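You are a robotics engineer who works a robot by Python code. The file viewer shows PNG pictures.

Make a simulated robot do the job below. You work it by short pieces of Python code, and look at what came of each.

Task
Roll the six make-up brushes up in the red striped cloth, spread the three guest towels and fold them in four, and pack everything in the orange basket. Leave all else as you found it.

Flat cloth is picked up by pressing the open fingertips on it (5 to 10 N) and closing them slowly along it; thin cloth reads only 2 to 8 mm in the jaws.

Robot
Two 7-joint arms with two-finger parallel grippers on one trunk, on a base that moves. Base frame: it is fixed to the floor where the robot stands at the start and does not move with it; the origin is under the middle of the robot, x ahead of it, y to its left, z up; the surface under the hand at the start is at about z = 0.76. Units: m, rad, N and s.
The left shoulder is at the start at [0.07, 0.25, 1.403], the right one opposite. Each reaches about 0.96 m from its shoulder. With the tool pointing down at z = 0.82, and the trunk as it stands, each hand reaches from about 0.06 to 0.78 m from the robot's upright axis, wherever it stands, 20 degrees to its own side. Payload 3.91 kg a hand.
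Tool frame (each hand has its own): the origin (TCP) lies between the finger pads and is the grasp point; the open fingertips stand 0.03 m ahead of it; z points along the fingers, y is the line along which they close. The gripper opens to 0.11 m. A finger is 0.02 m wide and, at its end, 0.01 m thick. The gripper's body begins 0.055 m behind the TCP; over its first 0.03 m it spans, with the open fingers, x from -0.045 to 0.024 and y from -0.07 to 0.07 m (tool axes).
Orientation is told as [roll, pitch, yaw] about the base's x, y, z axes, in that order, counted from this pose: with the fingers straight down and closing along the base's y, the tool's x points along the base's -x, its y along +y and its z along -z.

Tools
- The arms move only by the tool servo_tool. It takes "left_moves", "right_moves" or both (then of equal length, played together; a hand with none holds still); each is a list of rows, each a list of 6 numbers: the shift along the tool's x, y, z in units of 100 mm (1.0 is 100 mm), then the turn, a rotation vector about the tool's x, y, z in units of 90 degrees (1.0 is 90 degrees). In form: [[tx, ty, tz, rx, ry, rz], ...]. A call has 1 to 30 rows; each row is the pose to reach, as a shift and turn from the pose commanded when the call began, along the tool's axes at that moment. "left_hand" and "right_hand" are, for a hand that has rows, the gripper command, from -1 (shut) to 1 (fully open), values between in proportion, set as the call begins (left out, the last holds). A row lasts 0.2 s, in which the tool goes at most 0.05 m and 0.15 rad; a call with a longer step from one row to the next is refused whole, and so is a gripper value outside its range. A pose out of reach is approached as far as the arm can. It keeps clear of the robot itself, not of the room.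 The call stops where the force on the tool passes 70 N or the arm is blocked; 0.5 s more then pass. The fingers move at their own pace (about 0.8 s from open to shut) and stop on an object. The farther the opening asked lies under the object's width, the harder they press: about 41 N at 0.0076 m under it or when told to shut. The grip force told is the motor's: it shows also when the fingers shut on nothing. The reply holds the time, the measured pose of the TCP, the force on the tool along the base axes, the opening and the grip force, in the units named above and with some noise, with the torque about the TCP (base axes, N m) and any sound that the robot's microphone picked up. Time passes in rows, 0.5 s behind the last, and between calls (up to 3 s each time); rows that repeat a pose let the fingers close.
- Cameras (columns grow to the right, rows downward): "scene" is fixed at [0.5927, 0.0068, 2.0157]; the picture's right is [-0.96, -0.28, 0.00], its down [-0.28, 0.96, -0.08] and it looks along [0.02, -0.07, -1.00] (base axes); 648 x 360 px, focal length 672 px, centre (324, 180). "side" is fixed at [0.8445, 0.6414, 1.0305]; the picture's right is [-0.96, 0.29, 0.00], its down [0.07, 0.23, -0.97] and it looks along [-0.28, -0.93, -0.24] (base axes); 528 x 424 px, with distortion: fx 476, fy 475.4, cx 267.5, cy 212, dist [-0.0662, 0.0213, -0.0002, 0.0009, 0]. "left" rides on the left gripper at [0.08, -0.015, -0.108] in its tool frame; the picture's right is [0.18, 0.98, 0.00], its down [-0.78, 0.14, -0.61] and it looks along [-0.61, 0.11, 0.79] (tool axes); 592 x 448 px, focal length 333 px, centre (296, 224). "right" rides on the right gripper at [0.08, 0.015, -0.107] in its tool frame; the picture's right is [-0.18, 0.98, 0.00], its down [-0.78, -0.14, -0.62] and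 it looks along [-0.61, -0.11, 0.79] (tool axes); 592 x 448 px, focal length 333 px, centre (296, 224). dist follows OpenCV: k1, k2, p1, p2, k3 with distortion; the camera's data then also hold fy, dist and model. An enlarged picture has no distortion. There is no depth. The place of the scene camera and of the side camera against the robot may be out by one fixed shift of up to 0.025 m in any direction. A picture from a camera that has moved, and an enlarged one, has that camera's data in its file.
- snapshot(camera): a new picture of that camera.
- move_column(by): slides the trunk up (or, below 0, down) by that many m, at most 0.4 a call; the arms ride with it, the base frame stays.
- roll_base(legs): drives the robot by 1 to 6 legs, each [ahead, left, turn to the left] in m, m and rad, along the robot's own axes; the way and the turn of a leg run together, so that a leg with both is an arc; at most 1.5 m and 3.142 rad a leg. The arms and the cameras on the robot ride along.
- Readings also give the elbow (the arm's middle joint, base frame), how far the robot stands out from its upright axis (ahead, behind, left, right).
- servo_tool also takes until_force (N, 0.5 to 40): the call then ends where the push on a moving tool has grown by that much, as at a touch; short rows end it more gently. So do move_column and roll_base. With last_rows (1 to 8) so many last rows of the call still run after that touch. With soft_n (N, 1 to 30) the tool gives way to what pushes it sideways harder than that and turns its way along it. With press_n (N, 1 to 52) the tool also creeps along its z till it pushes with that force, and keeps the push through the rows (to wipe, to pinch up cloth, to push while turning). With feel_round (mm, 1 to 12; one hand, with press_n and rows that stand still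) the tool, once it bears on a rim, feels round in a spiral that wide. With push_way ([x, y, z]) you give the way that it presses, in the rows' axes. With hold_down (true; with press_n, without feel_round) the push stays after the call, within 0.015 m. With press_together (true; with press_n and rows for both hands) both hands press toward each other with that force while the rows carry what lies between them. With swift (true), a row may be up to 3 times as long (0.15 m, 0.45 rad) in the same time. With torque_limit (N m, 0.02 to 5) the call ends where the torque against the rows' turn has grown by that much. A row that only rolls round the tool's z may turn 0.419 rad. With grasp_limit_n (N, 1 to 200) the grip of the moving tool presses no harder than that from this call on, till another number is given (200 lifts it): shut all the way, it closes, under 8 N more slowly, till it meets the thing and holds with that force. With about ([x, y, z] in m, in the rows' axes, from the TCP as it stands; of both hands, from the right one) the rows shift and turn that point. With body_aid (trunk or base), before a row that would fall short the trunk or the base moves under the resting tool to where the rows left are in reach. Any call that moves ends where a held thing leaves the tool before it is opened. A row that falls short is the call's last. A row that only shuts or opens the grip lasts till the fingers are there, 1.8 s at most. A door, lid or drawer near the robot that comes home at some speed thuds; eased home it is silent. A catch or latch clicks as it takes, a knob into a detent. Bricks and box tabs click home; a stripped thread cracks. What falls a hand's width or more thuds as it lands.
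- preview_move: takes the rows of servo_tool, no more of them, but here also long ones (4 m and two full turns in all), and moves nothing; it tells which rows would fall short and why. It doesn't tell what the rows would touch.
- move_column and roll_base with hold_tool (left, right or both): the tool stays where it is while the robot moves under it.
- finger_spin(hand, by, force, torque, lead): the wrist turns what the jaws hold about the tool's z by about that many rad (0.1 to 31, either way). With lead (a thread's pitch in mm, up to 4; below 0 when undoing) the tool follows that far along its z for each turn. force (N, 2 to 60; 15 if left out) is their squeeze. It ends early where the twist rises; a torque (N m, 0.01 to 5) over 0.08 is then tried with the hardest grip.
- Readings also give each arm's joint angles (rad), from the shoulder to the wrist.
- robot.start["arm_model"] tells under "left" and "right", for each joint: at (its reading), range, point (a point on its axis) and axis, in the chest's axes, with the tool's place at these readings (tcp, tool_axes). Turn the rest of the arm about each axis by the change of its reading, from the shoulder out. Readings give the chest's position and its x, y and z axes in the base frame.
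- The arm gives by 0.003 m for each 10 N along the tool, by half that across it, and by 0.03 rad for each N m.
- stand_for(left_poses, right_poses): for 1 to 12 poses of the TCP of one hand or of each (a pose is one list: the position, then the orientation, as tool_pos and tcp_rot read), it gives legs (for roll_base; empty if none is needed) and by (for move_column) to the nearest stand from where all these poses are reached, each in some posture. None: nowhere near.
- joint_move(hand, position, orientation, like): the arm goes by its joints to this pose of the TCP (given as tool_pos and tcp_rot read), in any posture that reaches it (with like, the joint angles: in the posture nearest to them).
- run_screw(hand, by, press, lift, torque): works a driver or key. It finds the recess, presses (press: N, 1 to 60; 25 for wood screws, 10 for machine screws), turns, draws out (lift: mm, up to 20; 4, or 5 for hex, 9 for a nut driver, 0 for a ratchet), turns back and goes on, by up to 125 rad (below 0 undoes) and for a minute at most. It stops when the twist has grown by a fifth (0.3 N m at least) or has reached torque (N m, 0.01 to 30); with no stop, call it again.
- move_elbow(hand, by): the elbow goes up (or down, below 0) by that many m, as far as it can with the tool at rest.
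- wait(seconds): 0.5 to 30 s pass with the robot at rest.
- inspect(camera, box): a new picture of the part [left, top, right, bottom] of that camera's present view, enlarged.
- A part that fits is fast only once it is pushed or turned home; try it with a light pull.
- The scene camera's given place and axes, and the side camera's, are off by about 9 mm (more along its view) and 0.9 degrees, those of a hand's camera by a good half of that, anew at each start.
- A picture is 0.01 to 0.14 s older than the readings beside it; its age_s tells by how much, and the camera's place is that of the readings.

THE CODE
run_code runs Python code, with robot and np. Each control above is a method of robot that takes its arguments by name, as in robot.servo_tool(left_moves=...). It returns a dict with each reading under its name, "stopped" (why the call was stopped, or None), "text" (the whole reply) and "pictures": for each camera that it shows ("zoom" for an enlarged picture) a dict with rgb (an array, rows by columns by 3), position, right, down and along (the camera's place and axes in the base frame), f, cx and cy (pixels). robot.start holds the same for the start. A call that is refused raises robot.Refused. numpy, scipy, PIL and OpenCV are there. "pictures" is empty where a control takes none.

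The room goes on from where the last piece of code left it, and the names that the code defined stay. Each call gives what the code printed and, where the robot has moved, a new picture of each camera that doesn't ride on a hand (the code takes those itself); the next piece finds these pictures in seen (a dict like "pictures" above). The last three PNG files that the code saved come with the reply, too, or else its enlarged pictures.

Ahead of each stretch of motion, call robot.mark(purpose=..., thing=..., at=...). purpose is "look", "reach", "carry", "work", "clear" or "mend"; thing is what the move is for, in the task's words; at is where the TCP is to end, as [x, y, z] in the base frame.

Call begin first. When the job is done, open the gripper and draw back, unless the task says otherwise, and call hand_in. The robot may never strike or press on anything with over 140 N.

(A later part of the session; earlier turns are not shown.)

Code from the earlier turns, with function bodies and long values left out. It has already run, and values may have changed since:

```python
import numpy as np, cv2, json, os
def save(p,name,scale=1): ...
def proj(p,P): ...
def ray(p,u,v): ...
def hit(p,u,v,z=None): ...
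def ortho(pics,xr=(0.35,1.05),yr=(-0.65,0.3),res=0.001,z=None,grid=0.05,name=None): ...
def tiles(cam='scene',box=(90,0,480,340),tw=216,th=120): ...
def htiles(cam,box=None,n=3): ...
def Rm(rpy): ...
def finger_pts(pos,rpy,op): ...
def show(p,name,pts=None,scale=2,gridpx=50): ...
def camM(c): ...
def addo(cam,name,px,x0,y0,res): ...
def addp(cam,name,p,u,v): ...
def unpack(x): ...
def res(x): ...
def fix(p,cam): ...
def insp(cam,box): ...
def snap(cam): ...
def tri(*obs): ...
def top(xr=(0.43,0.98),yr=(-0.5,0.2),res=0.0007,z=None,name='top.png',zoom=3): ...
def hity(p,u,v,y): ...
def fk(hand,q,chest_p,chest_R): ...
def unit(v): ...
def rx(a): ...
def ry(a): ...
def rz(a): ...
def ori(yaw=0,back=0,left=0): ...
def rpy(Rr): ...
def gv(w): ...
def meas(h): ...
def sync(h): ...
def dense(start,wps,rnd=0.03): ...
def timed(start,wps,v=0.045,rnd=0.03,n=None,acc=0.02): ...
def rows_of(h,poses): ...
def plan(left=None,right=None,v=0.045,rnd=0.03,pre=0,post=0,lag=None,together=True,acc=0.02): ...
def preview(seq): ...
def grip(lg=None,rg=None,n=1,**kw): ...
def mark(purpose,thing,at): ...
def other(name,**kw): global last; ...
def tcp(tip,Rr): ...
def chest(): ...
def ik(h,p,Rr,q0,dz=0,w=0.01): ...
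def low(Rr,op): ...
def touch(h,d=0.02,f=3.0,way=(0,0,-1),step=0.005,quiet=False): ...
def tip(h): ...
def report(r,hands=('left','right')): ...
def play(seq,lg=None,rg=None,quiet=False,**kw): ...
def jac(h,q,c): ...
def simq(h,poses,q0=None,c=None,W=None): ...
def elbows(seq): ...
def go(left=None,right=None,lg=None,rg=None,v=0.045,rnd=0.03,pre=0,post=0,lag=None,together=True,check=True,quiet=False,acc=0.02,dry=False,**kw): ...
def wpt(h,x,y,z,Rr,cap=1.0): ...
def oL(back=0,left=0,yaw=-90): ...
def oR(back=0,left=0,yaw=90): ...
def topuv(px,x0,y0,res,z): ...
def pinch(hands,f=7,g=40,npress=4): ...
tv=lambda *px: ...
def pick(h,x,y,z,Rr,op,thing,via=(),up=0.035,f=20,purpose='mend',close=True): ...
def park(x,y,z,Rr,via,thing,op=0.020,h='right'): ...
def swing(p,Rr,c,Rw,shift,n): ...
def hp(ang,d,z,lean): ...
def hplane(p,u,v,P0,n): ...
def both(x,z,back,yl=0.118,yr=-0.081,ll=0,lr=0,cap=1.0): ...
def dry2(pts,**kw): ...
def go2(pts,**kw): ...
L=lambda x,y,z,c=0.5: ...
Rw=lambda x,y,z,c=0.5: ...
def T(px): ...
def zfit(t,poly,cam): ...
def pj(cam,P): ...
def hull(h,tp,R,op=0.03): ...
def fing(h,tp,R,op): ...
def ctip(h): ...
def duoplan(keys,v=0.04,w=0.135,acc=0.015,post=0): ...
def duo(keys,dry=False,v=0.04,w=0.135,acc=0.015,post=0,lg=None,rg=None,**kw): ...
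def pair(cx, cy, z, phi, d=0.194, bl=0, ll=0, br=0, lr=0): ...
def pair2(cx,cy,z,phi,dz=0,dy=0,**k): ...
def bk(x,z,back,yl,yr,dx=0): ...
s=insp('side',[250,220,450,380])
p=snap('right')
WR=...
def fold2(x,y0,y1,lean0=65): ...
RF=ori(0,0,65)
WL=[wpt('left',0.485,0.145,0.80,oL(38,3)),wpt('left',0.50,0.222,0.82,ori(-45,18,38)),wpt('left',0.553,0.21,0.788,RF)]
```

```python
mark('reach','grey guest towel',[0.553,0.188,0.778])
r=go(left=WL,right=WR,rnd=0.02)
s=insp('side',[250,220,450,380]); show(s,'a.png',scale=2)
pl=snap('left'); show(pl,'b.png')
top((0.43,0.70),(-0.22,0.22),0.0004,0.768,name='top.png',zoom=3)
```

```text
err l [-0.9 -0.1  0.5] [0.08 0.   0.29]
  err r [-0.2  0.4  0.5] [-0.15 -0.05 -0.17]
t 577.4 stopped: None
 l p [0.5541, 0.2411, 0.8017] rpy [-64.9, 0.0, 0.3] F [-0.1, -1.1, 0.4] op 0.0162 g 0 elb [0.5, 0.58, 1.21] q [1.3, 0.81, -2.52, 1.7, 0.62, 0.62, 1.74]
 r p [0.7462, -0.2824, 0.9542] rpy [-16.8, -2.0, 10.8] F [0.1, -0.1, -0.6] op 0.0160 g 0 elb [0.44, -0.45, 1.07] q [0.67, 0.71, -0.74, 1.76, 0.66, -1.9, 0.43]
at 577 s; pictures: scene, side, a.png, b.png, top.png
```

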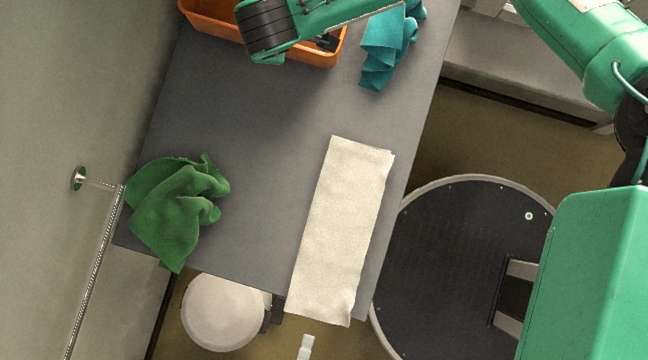

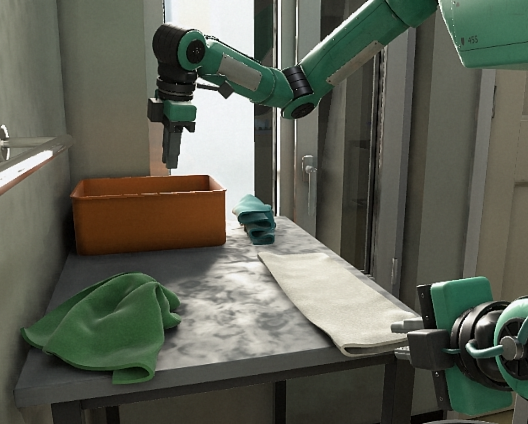

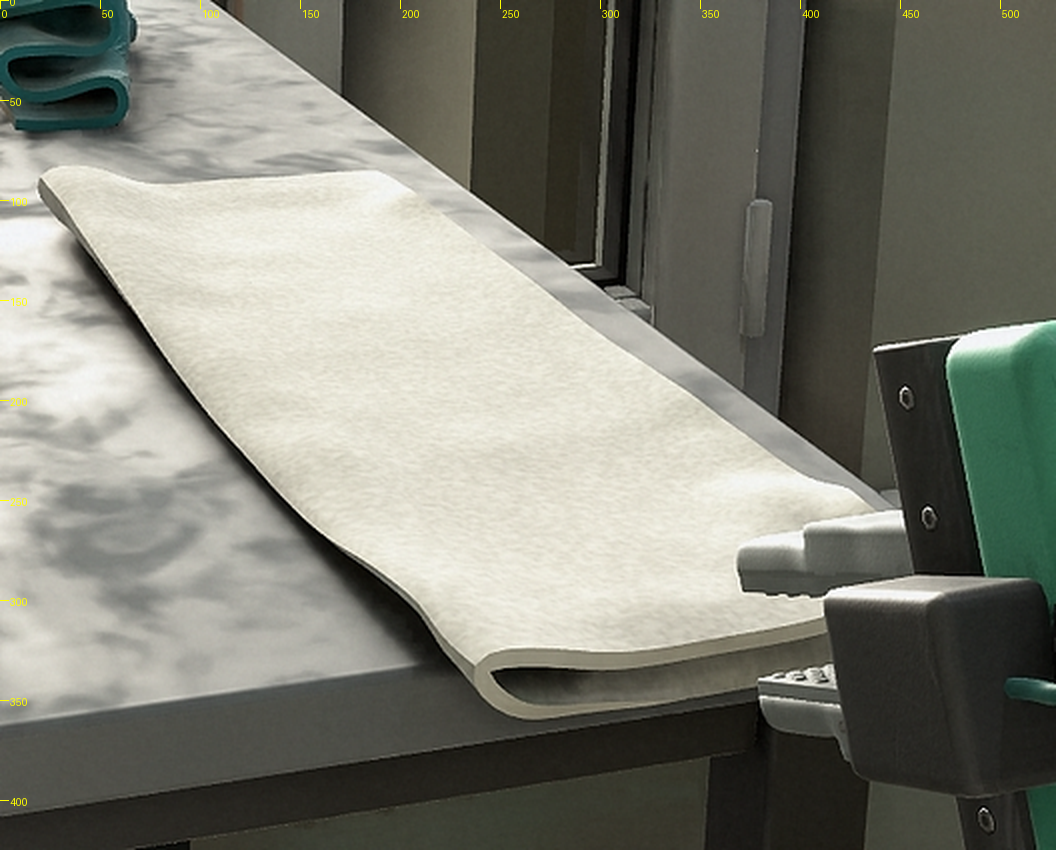

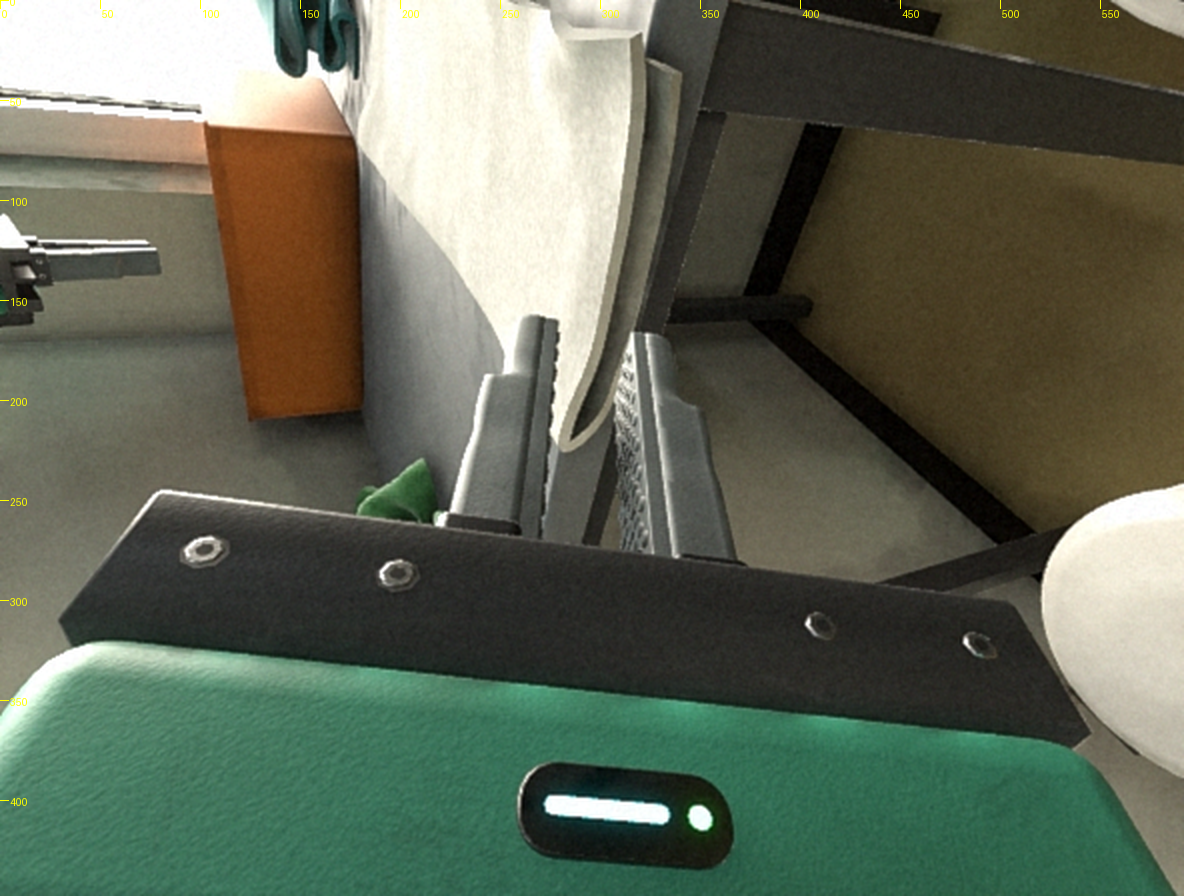

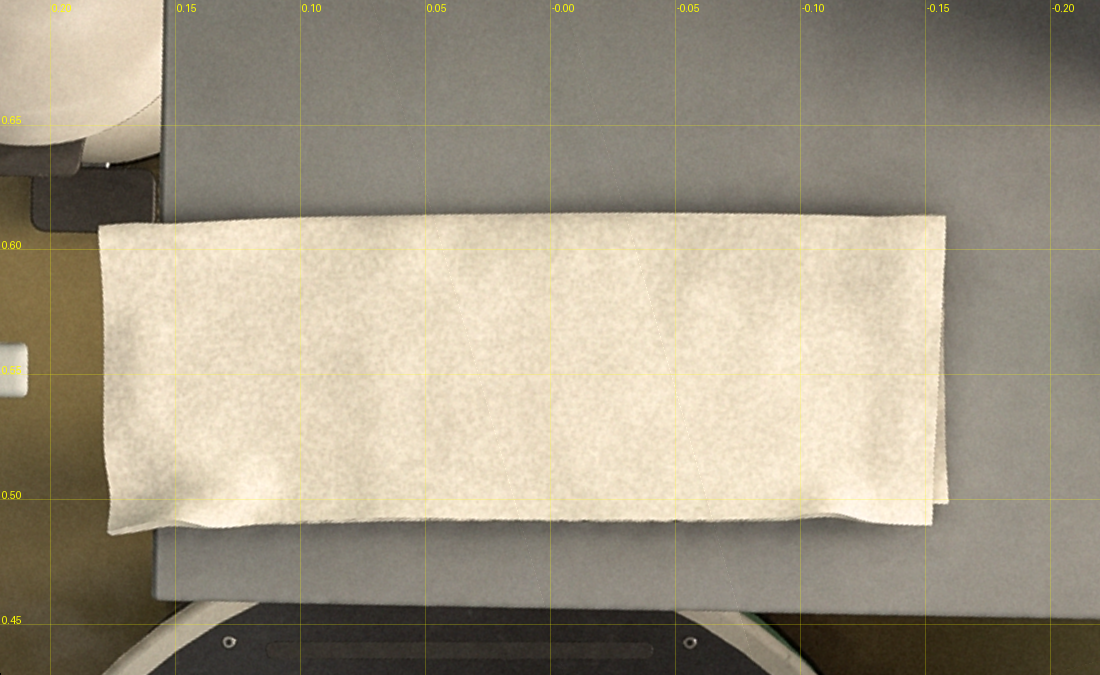

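```python
for uv in [(360,322),(360,350),(245,327),(262,358)]:
    print(uv,np.round(hity(s,*uv,0.178),4),np.round(hity(s,*uv,0.174),4))
print(tri((s,236,335),(pl,281,224)))
for uv in [(317,18),(338,36)]: print(np.round(hity(pl,*uv,0.177),4))
for uv in [(305,150),(320,150)]: print(np.round(hity(pl,*uv,0.178),4))
```

```text
(360, 322) [0.5475 0.178  0.7655] [0.545  0.174  0.7631]
(360, 350) [0.5466 0.178  0.7515] [0.5441 0.174  0.7489]
(245, 327) [0.6043 0.178  0.7719] [0.6023 0.174  0.7695]
(262, 358) [0.5955 0.178  0.7556] [0.5934 0.174  0.753 ]
(array([0.6101, 0.1808, 0.772 ]), np.float64(0.0014))
[0.4893 0.177  0.7737]
[0.4954 0.177  0.7603]
[0.5563 0.178  0.7657]
[0.5567 0.178  0.7553]
at 577 s; pictures: none, as the robot has not moved
```

```python
r=go(left=[wpt('left',0.548,0.187,0.764,RF),wpt('left',0.548,0.161,0.764,RF)],lg=0.046,v=0.02,rnd=0.012)
pl=snap('left'); show(pl,'a.png')
r=go(left=[wpt('left',0.548,0.1605,0.767,RF)],lg=0.0,v=0.005,post=3,grasp_limit_n=30,check=False)
pl=snap('left'); show(pl,'b.png')
```

```text
err l [ 0.8 -0.4 -0.6] [0.08 0.11 0.29]
t 578.6 stopped: None
 l p [0.5508, 0.1918, 0.7766] rpy [-64.9, 0.1, 0.3] F [-0.3, -1.0, 0.6] op 0.0462 g 0 elb [0.49, 0.57, 1.16] q [1.11, 0.79, -2.28, 1.67, 0.48, 0.5, 1.83]
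  err l [0.2 0.  0.6] [0.31 0.   0.34]
t 580.1 stopped: None
 l p [0.5502, 0.1917, 0.7808] rpy [-64.7, 0.0, 0.3] F [-0.1, -1.2, 0.6] op 0.0129 g 24 elb [0.49, 0.58, 1.16] q [1.12, 0.8, -2.28, 1.68, 0.48, 0.49, 1.83]
 extra {'left_mean force': [-0.04, -1.15, 0.49], 'right_mean force': [0.31, 0.0, -1.07]}
at 580 s; pictures: scene, side, a.png, b.png
```

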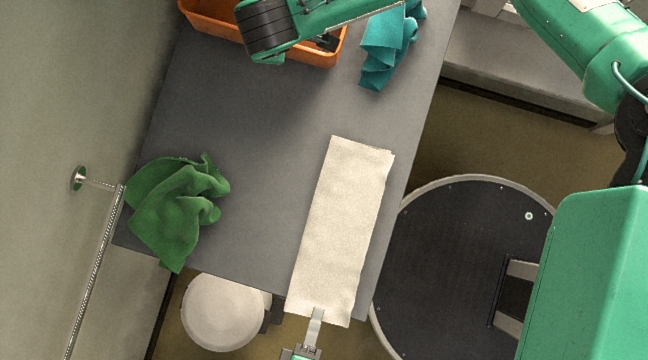

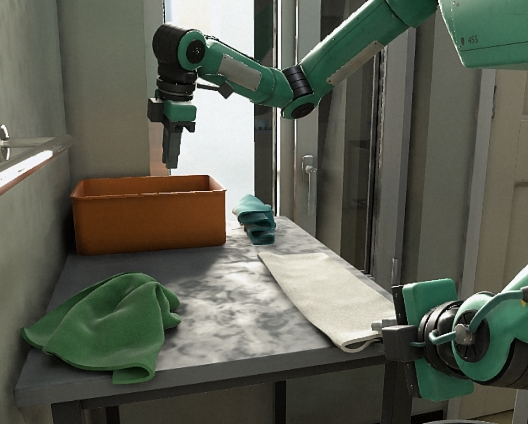

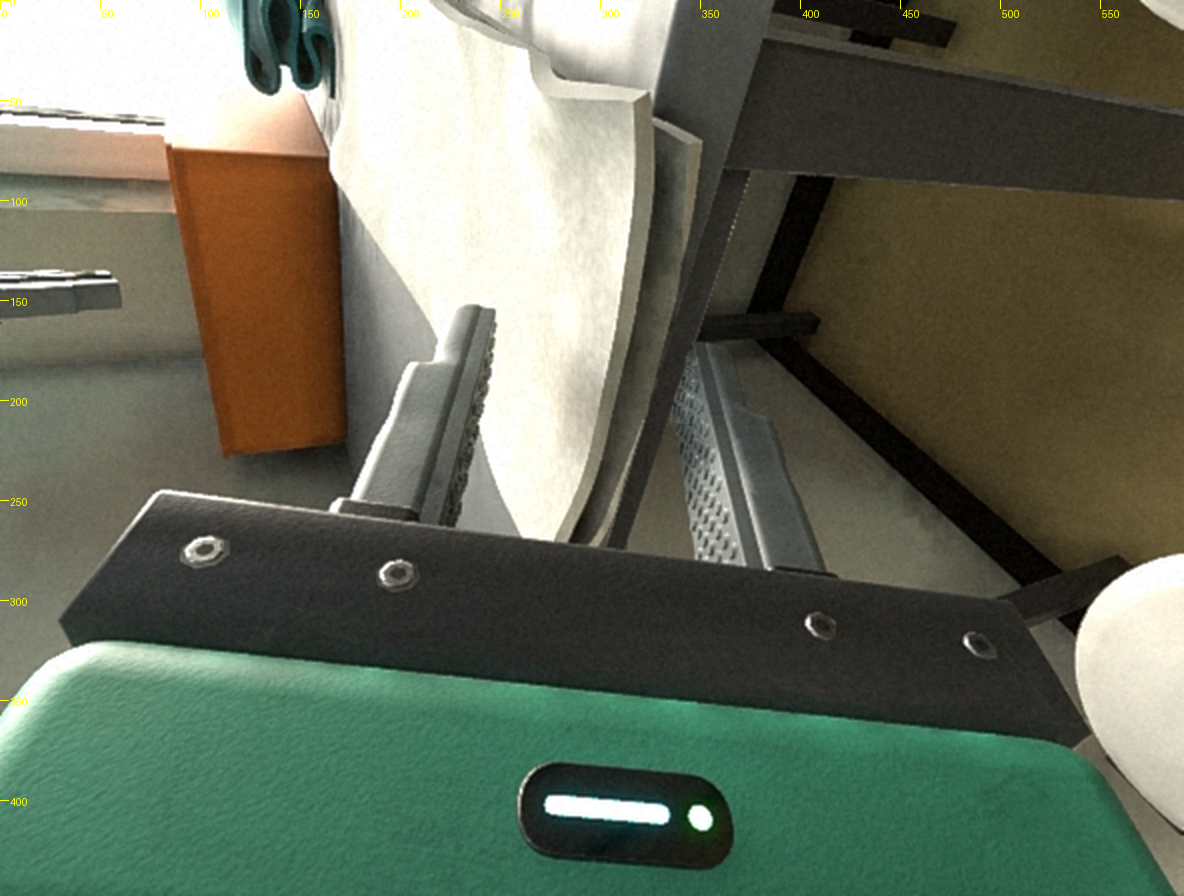

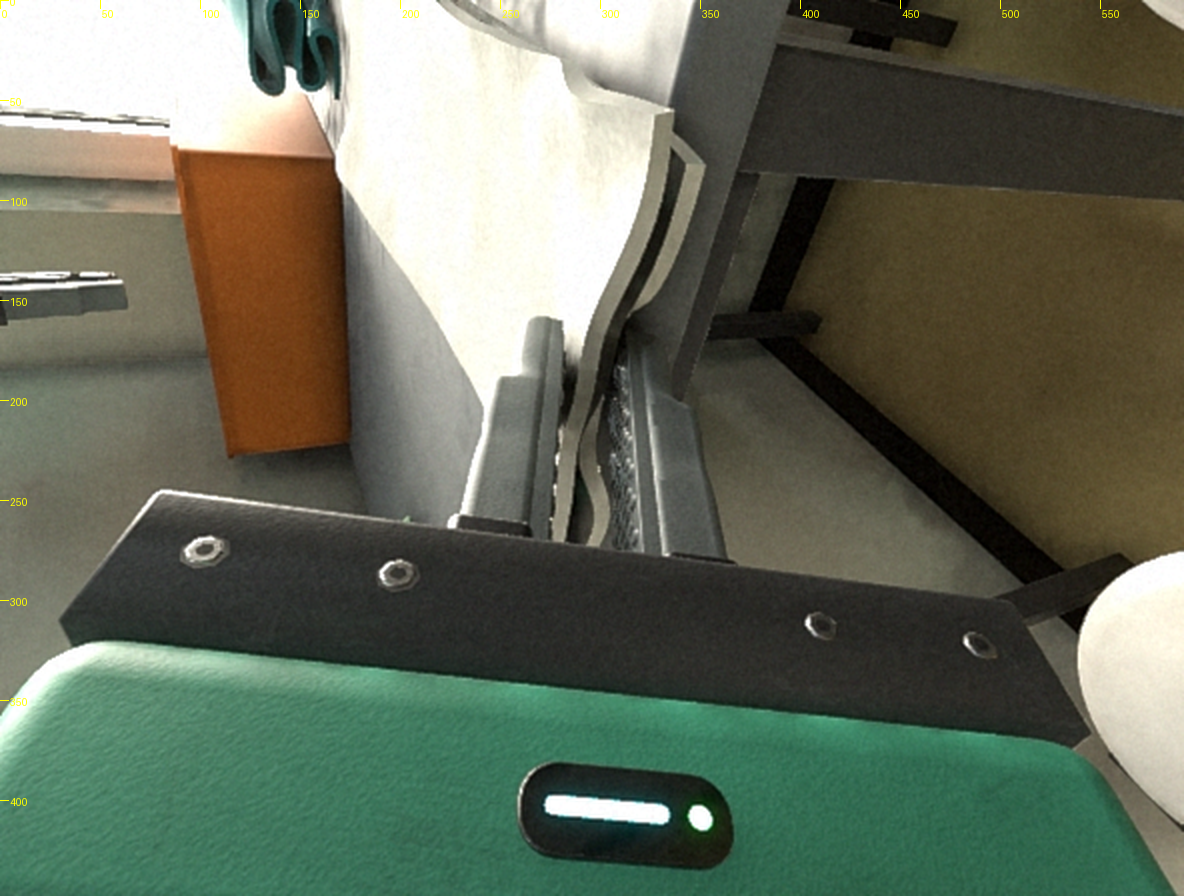

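```python
z=insp('left',[220,100,380,290]); show(z,'a.png',scale=2)
s=insp('side',[320,290,440,380]); show(s,'b.png',scale=2)
```

```text
at 580 s; pictures: a.png, b.png
```

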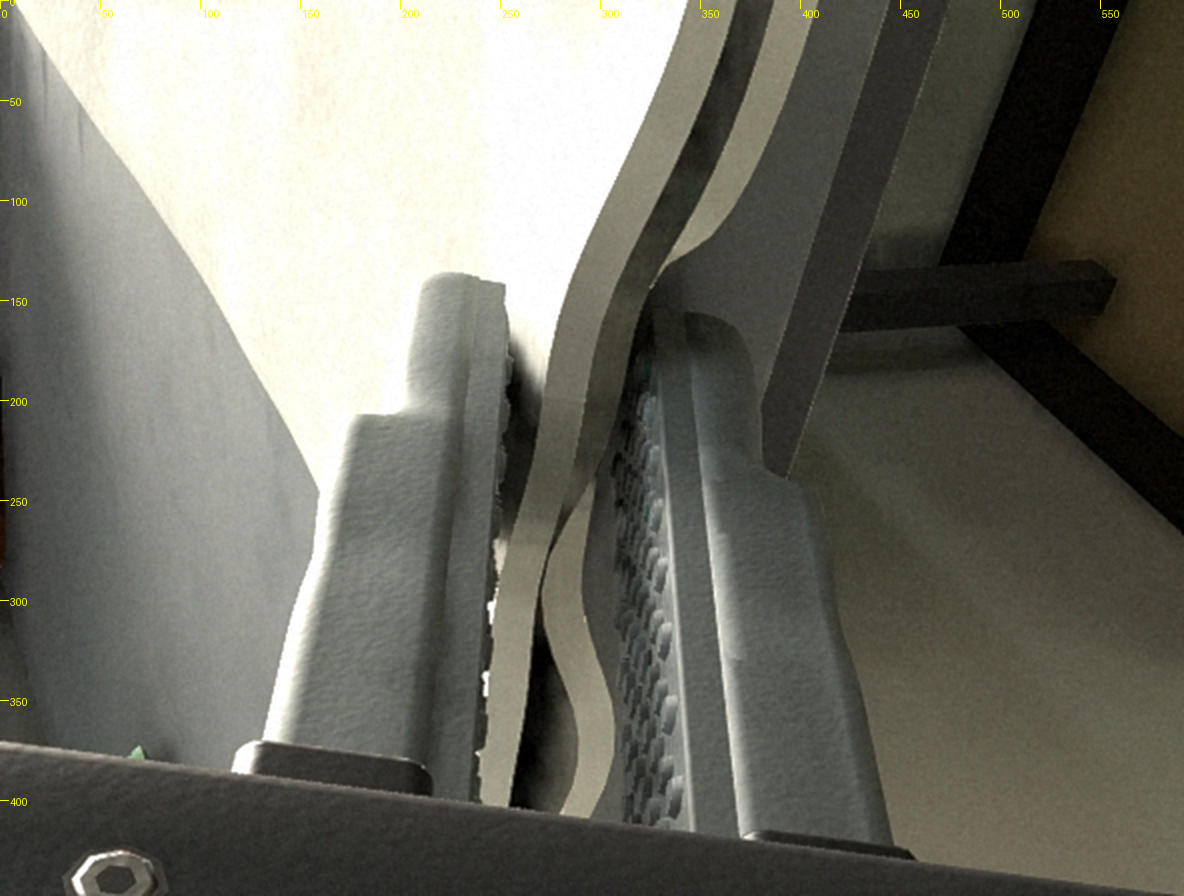

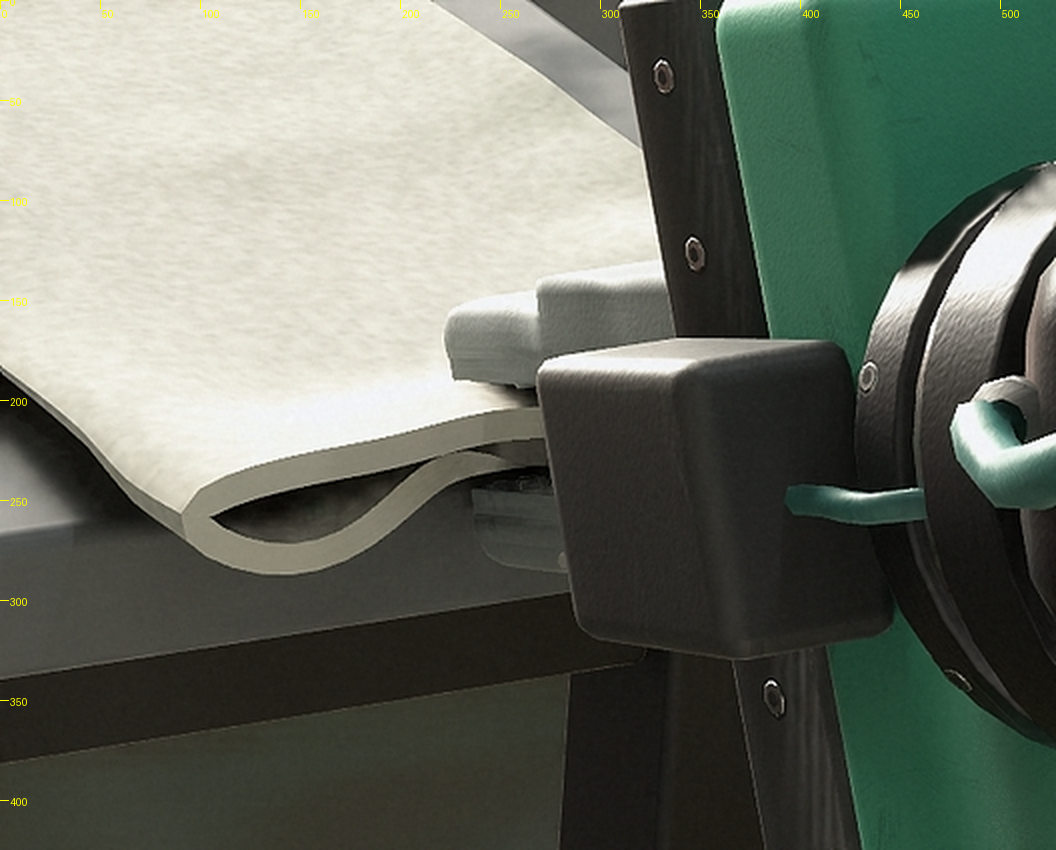

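```python
mark('work','grey guest towel',[0.55,-0.14,0.815])
r=go(left=[wpt('left',0.548,0.156,0.795,ori(0,0,60)),wpt('left',0.548,0.132,0.84,ori(0,0,50))],v=0.025)
pl=snap('left'); show(pl,'a.png')
s=insp('side',[250,200,450,380]); show(s,'b.png',scale=2)
```

```text
err l [ 0.   0.5 -0.5] [ 0.1  -0.06  0.23]
t 581.7 stopped: None
 l p [0.55, 0.1595, 0.8593] rpy [-49.9, -0.1, 0.2] F [-0.3, -1.2, 0.3] op 0.0106 g 21 elb [0.52, 0.57, 1.24] q [1.42, 0.77, -2.4, 2.01, 0.52, 0.05, 1.96]
at 582 s; pictures: scene, side, a.png, b.png
```

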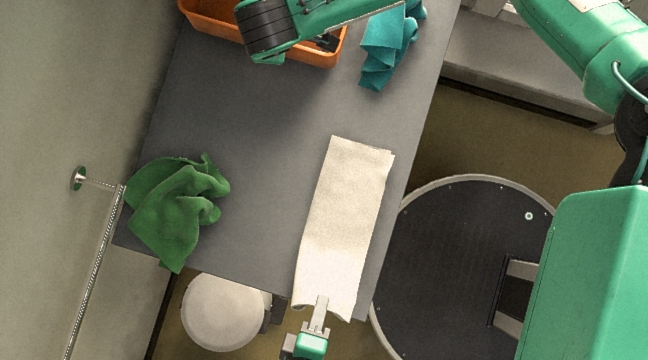

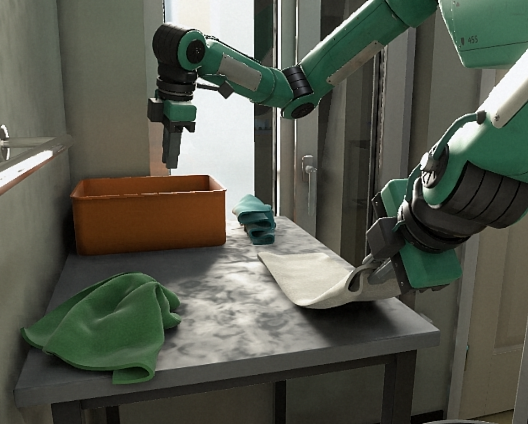

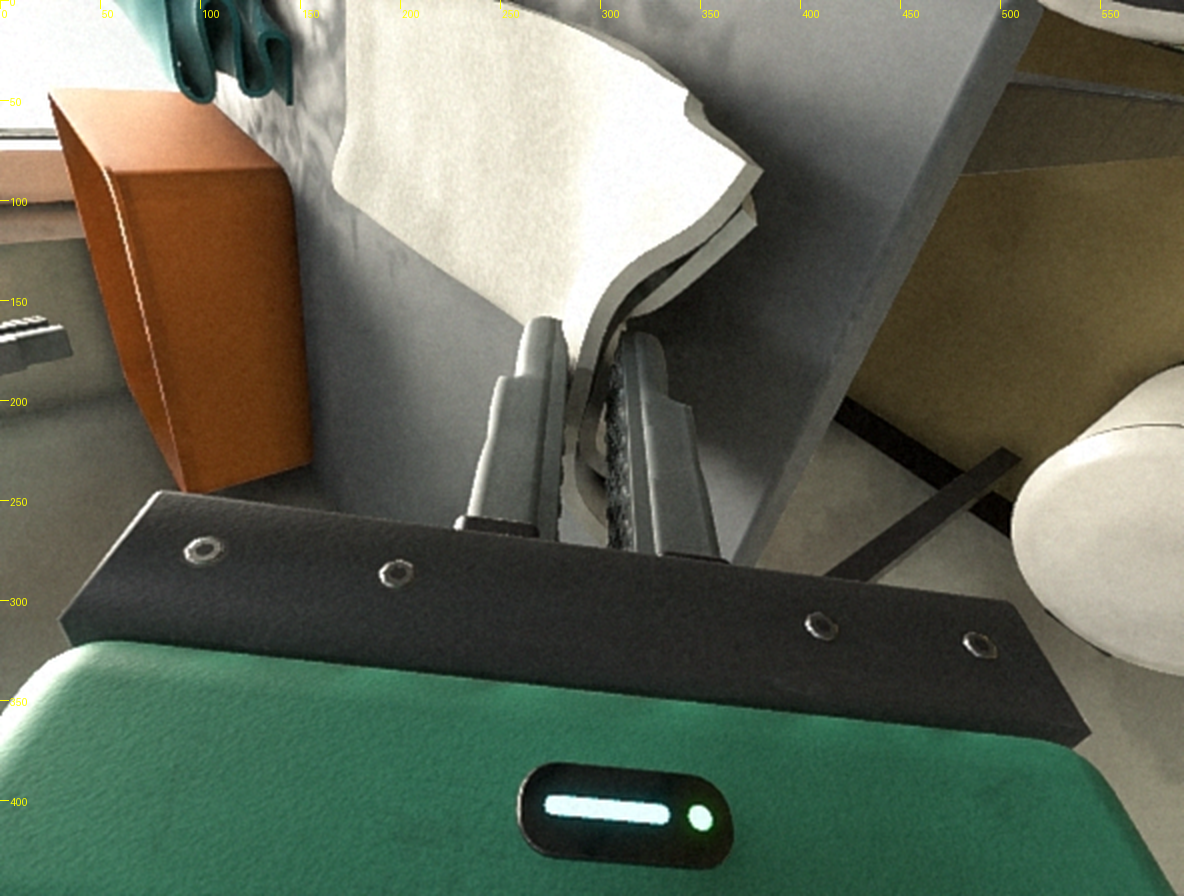

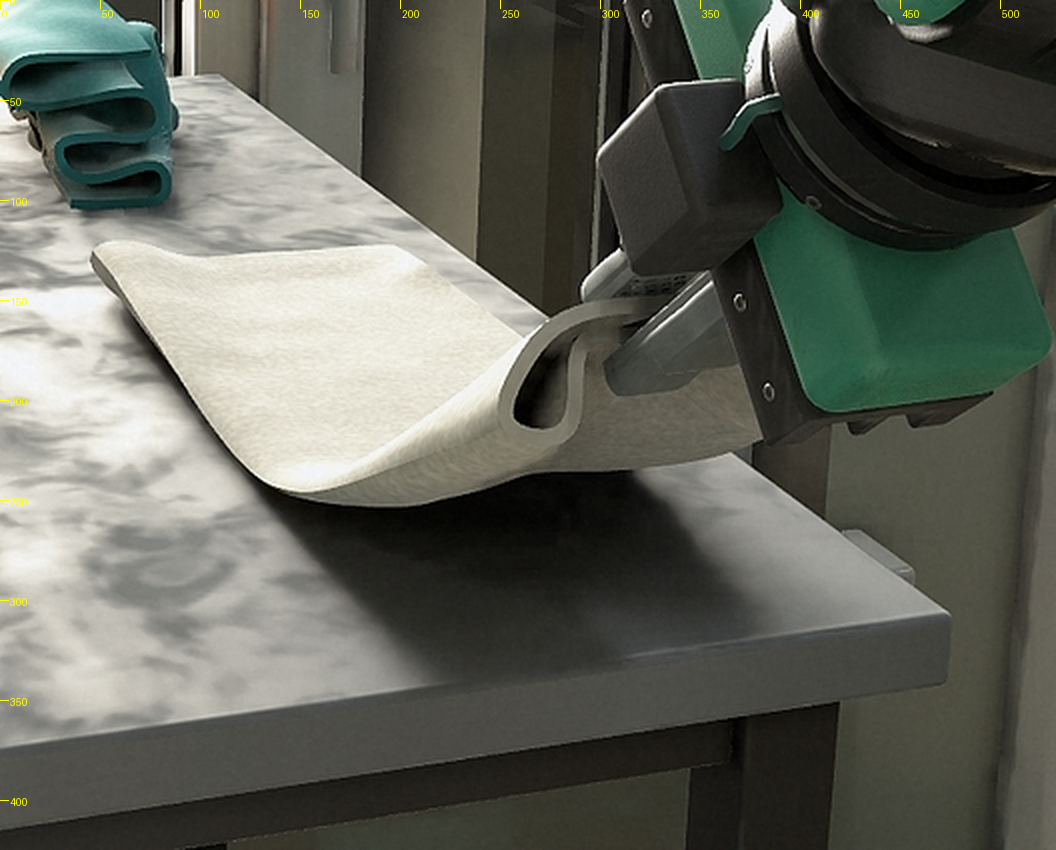

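```python
W=[wpt('left',0.548,0.08,0.88,ori(0,0,36)),wpt('left',0.549,0.01,0.893,ori(0,0,20)),wpt('left',0.550,-0.07,0.865,ori(0,0,5)),wpt('left',0.551,-0.118,0.818,ori(0,0,-5))]
go(left=W,dry=True)
r=go(left=W,v=0.035)
pl=snap('left'); show(pl,'a.png')
s=insp('side',[230,200,400,330]); show(s,'b.png',scale=2)
top((0.43,0.70),(-0.22,0.12),0.0004,0.775,name='top.png',zoom=3)
```

```text
10 every row is in reach {'left': {'ymin': np.float64(0.123), 'ymax': np.float64(0.558), 'zmin': np.float64(1.251), 'end': array([0.59, 0.12, 1.3 ]), 'q': array([ 1.61, -0.42, -2.37,  1.46,  1.77, -0.85,  1.78]), 'margin': array([ 1.17, -0.02,  0.16,  0.39,  1.09,  1.16,  0.82])}}
  err l [ 1.1 -0.8 -0.7] [0.1  0.   0.29]
t 584.5 stopped: None
 l p [0.5541, -0.1174, 0.8477] rpy [5.1, 0.0, 0.3] F [-1.0, -0.3, -0.1] op 0.0050 g 23 elb [0.61, 0.19, 1.21] q [1.35, -0.23, -2.08, 1.47, 1.4, -1.18, 1.8]
at 585 s; pictures: scene, side, a.png, b.png, top.png
```

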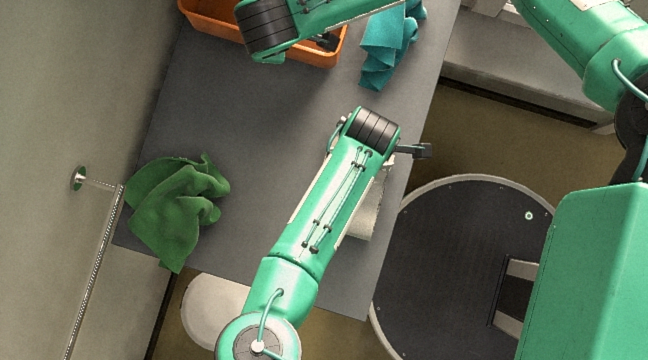

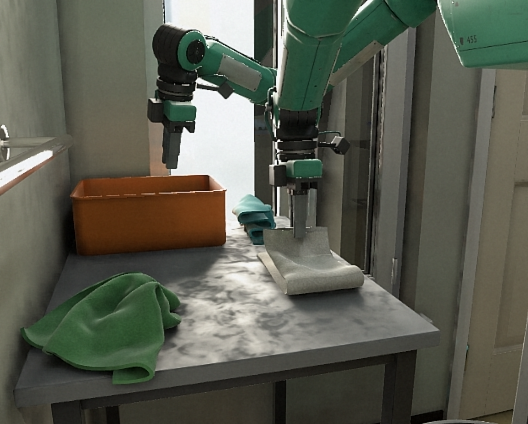

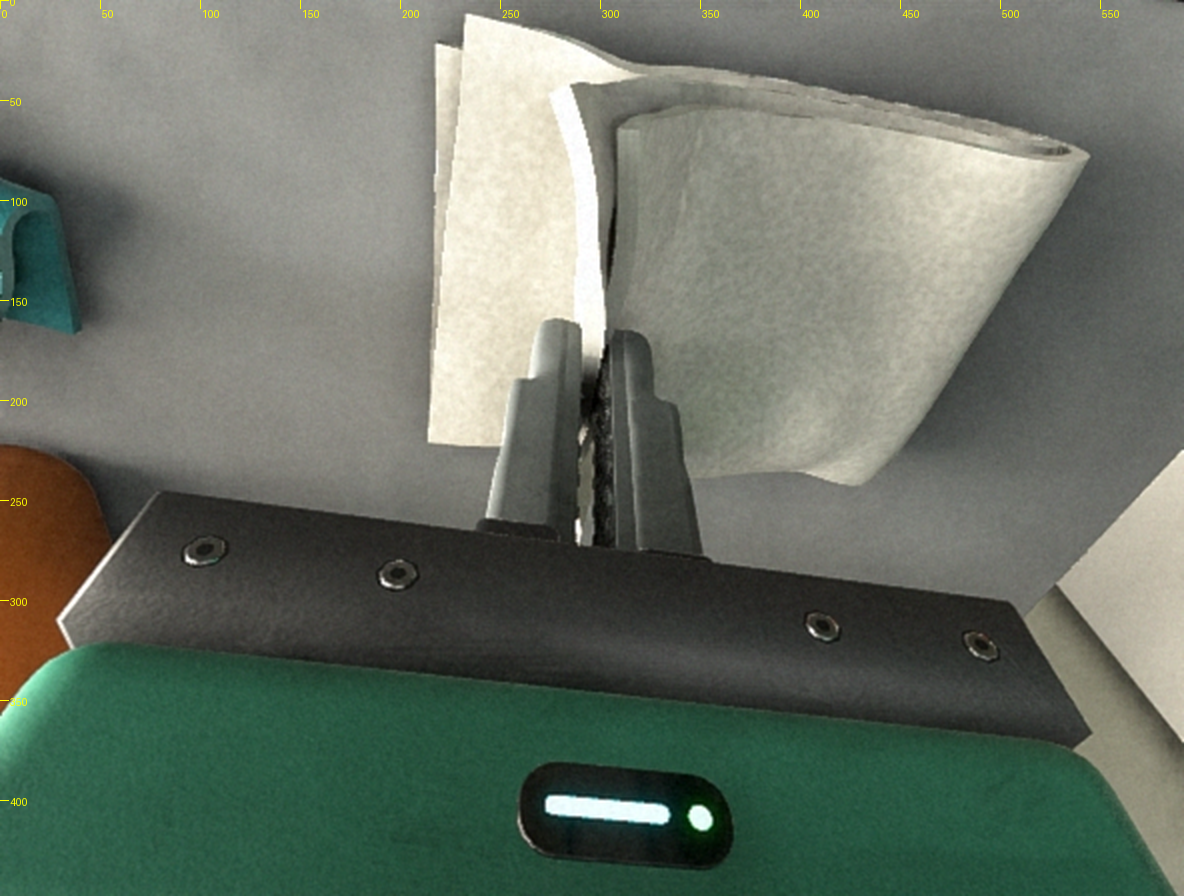

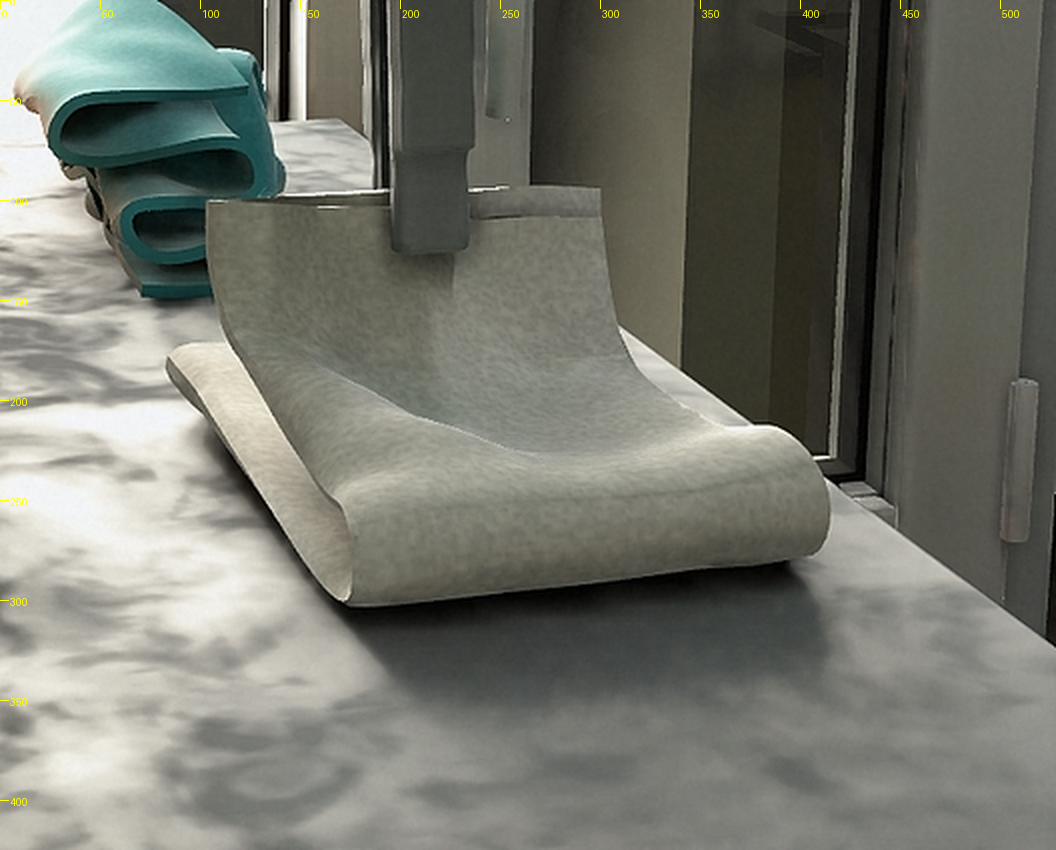

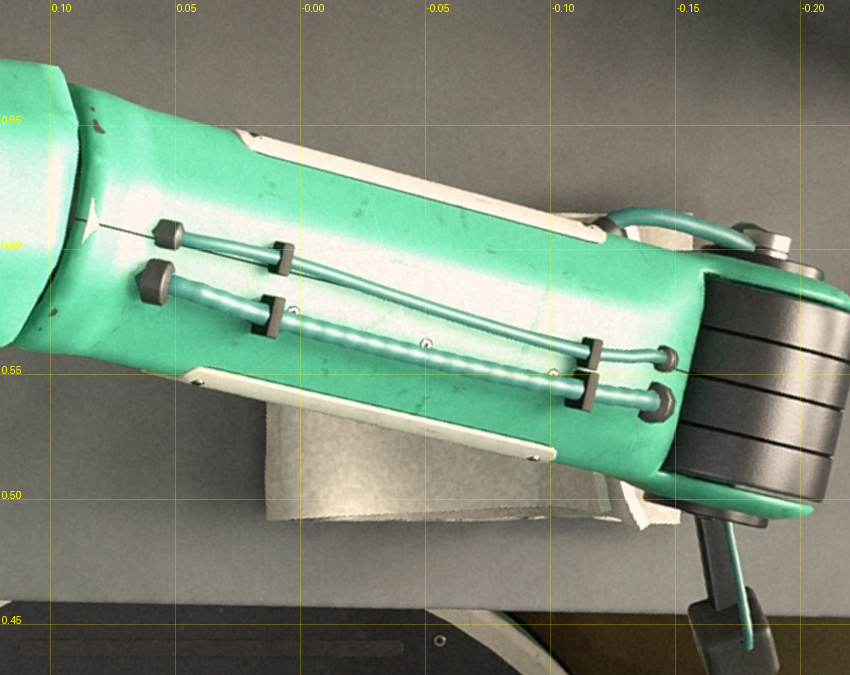

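```python
W=[wpt('left',0.551,-0.133,0.80,ori(0,0,-8)),wpt('left',0.551,-0.138,0.784,ori(0,0,-10))]
go(left=W+[wpt('left',0.551,-0.158,0.795,ori(0,0,-6)),wpt('left',0.551,-0.165,0.83,ori(0,0,0))],dry=True)
r=go(left=W,v=0.018)
pl=snap('left'); show(pl,'a.png')
mark('clear','grey guest towel',[0.55,-0.16,0.86])
r=go(left=[wpt('left',0.551,-0.156,0.792,ori(0,0,-6)),wpt('left',0.553,-0.162,0.835,ori(0,0,2))],lg=0.022,pre=1,v=0.018,rnd=0.012)
pl=snap('left'); show(pl,'b.png')
s=insp('side',[230,200,400,330]); show(s,'c.png',scale=2)
```

```text
4 every row is in reach {'left': {'ymin': np.float64(0.154), 'ymax': np.float64(0.177), 'zmin': np.float64(1.19), 'end': array([0.6 , 0.17, 1.21]), 'q': array([ 1.34, -0.28, -2.04,  1.4 ,  1.4 , -1.14,  1.77]), 'margin': array([1.63, 0.08, 0.47, 1.11, 1.43, 0.8 , 1.23])}}
  err l [ 0.8  0.7 -0.5] [0.03 0.23 0.4 ]
t 586.1 stopped: None
 l p [0.5538, -0.1385, 0.8135] rpy [10.0, 0.2, 0.4] F [-0.9, -0.5, 0.8] op 0.0050 g 24 elb [0.58, 0.17, 1.16] q [1.2, -0.3, -2.03, 1.28, 1.33, -1.33, 1.71]
  err l [-0.3 -0.1  0.1] [0.4 0.  0.4]
t 588.0 stopped: None
 l p [0.5547, -0.1571, 0.8656] rpy [-1.6, 0.0, 0.4] F [-0.6, -0.5, 0.2] op 0.0218 g 0 elb [0.59, 0.2, 1.16] q [1.21, -0.19, -1.88, 1.45, 1.23, -1.28, 1.75]
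at 588 s; pictures: scene, side, a.png, b.png, c.png
```

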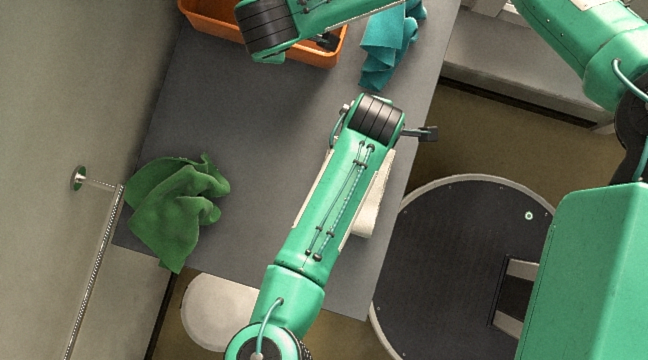

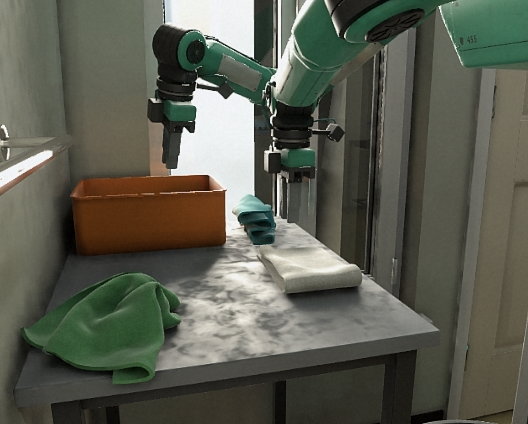

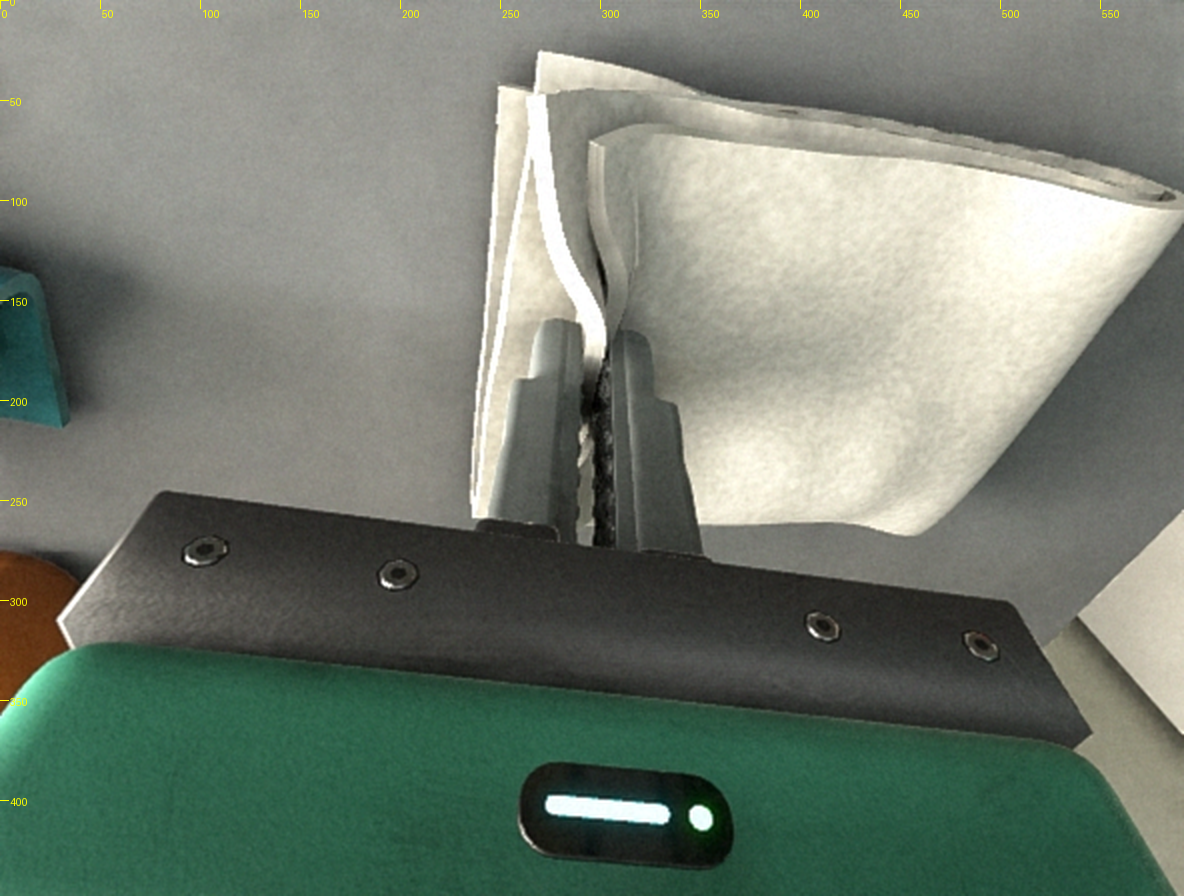

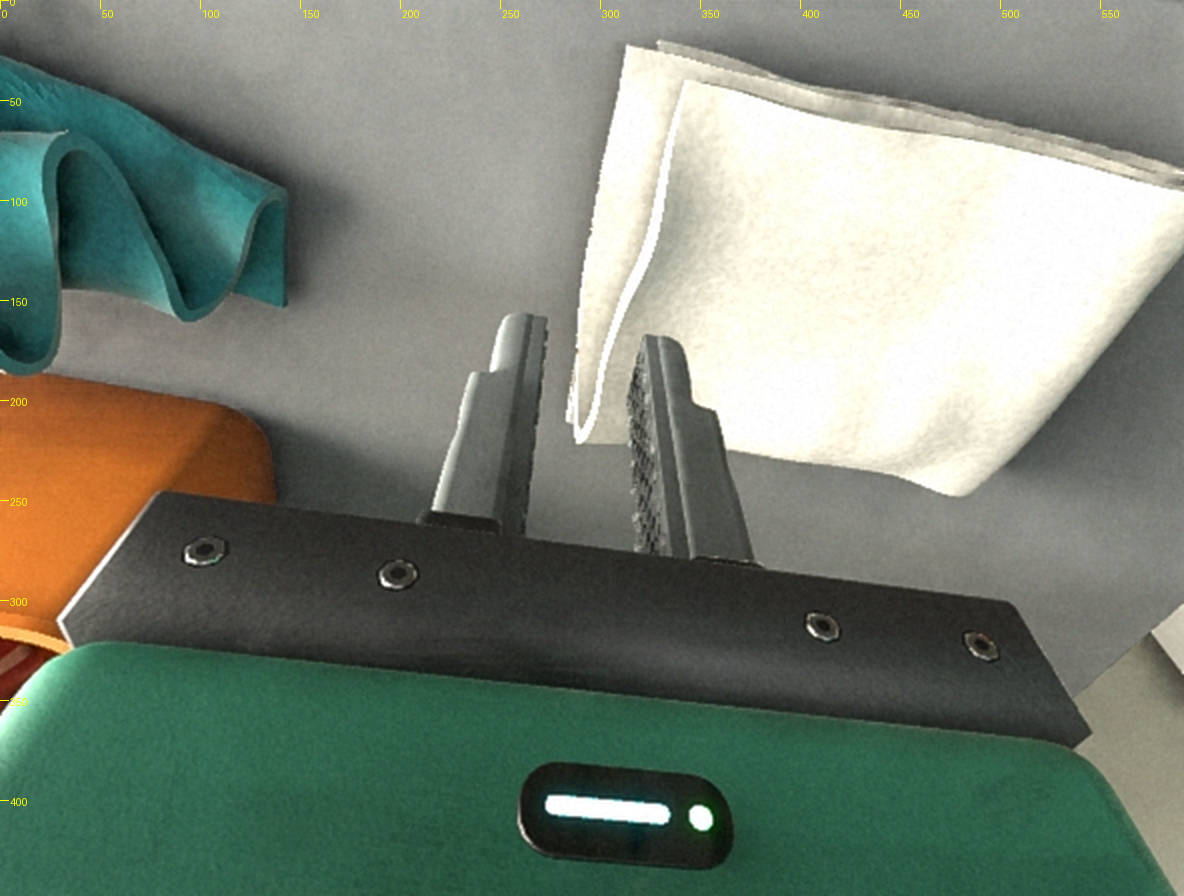

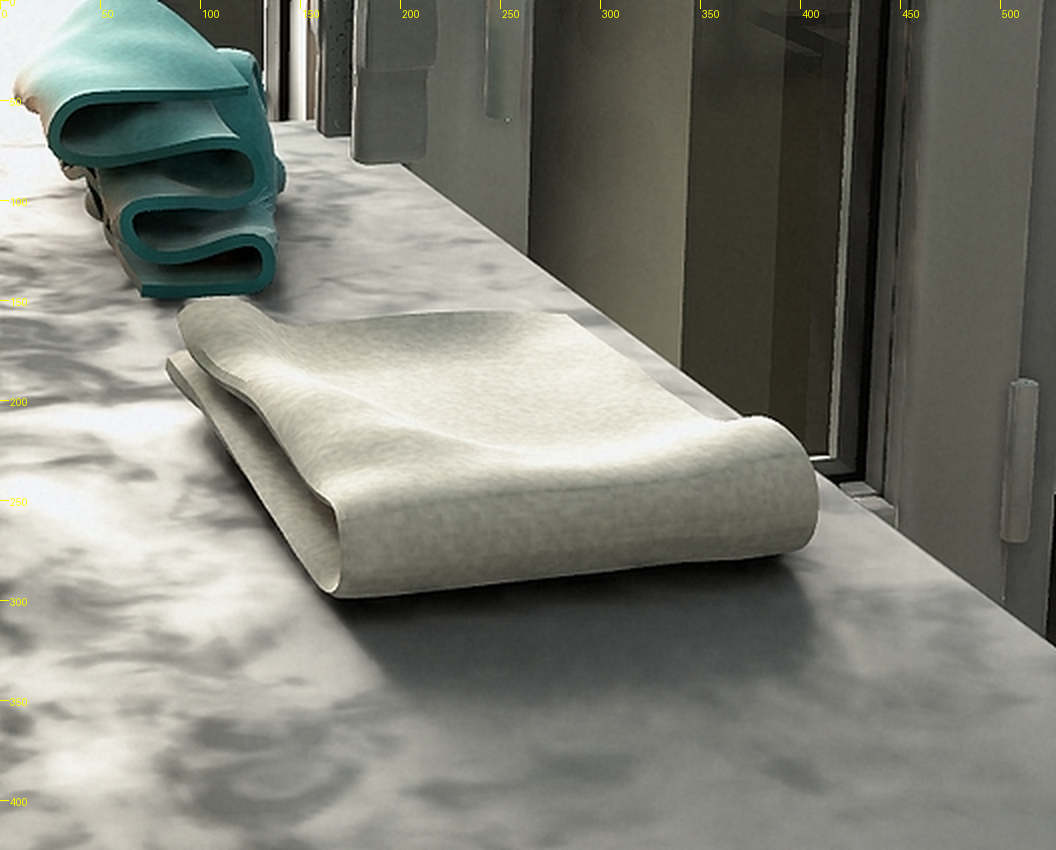

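```python
print(np.round(hity(s,290,270,0.003),4),np.round(hity(s,270,232,-0.012),4))
RS=ori(0,0,33)
WL=[wpt('left',0.60,0.02,0.89,ori(-10,4,10)),wpt('left',0.72,0.25,0.89,ori(-30,5,20))]
WR=[wpt('right',0.64,-0.12,0.89,ori(4,4,22)),wpt('right',0.553,0.005,0.825,RS)]
go(left=WL,right=WR,lag={'right':5},together=False,dry=True)
```

```text
[0.5543 0.003  0.774 ] [ 0.5589 -0.012   0.7888]
16 every row is in reach {'left': {'ymin': np.float64(0.216), 'ymax': np.float64(0.593), 'zmin': np.float64(1.162), 'end': array([0.5 , 0.59, 1.26]), 'q': array([ 1.43,  0.87, -1.94,  1.78,  1.54, -0.8 ,  0.36]), 'margin': array([1.53, 0.24, 0.61, 0.56, 1.33, 0.74, 1.27])}, 'right': {'ymin': np.float64(-0.449), 'ymax': np.float64(-0.219), 'zmin': np.float64(0.951), 'end': array([ 0.42, -0.22,  0.95]), 'q': array([ 0.48,  0.09, -1.18,  1.68,  0.24, -2.31,  1.12]), 'margin': array([ 1.63,  0.49,  1.39,  0.59,  2.2 , -0.3 ,  1.88])}}
at 588 s; pictures: scene, side
```

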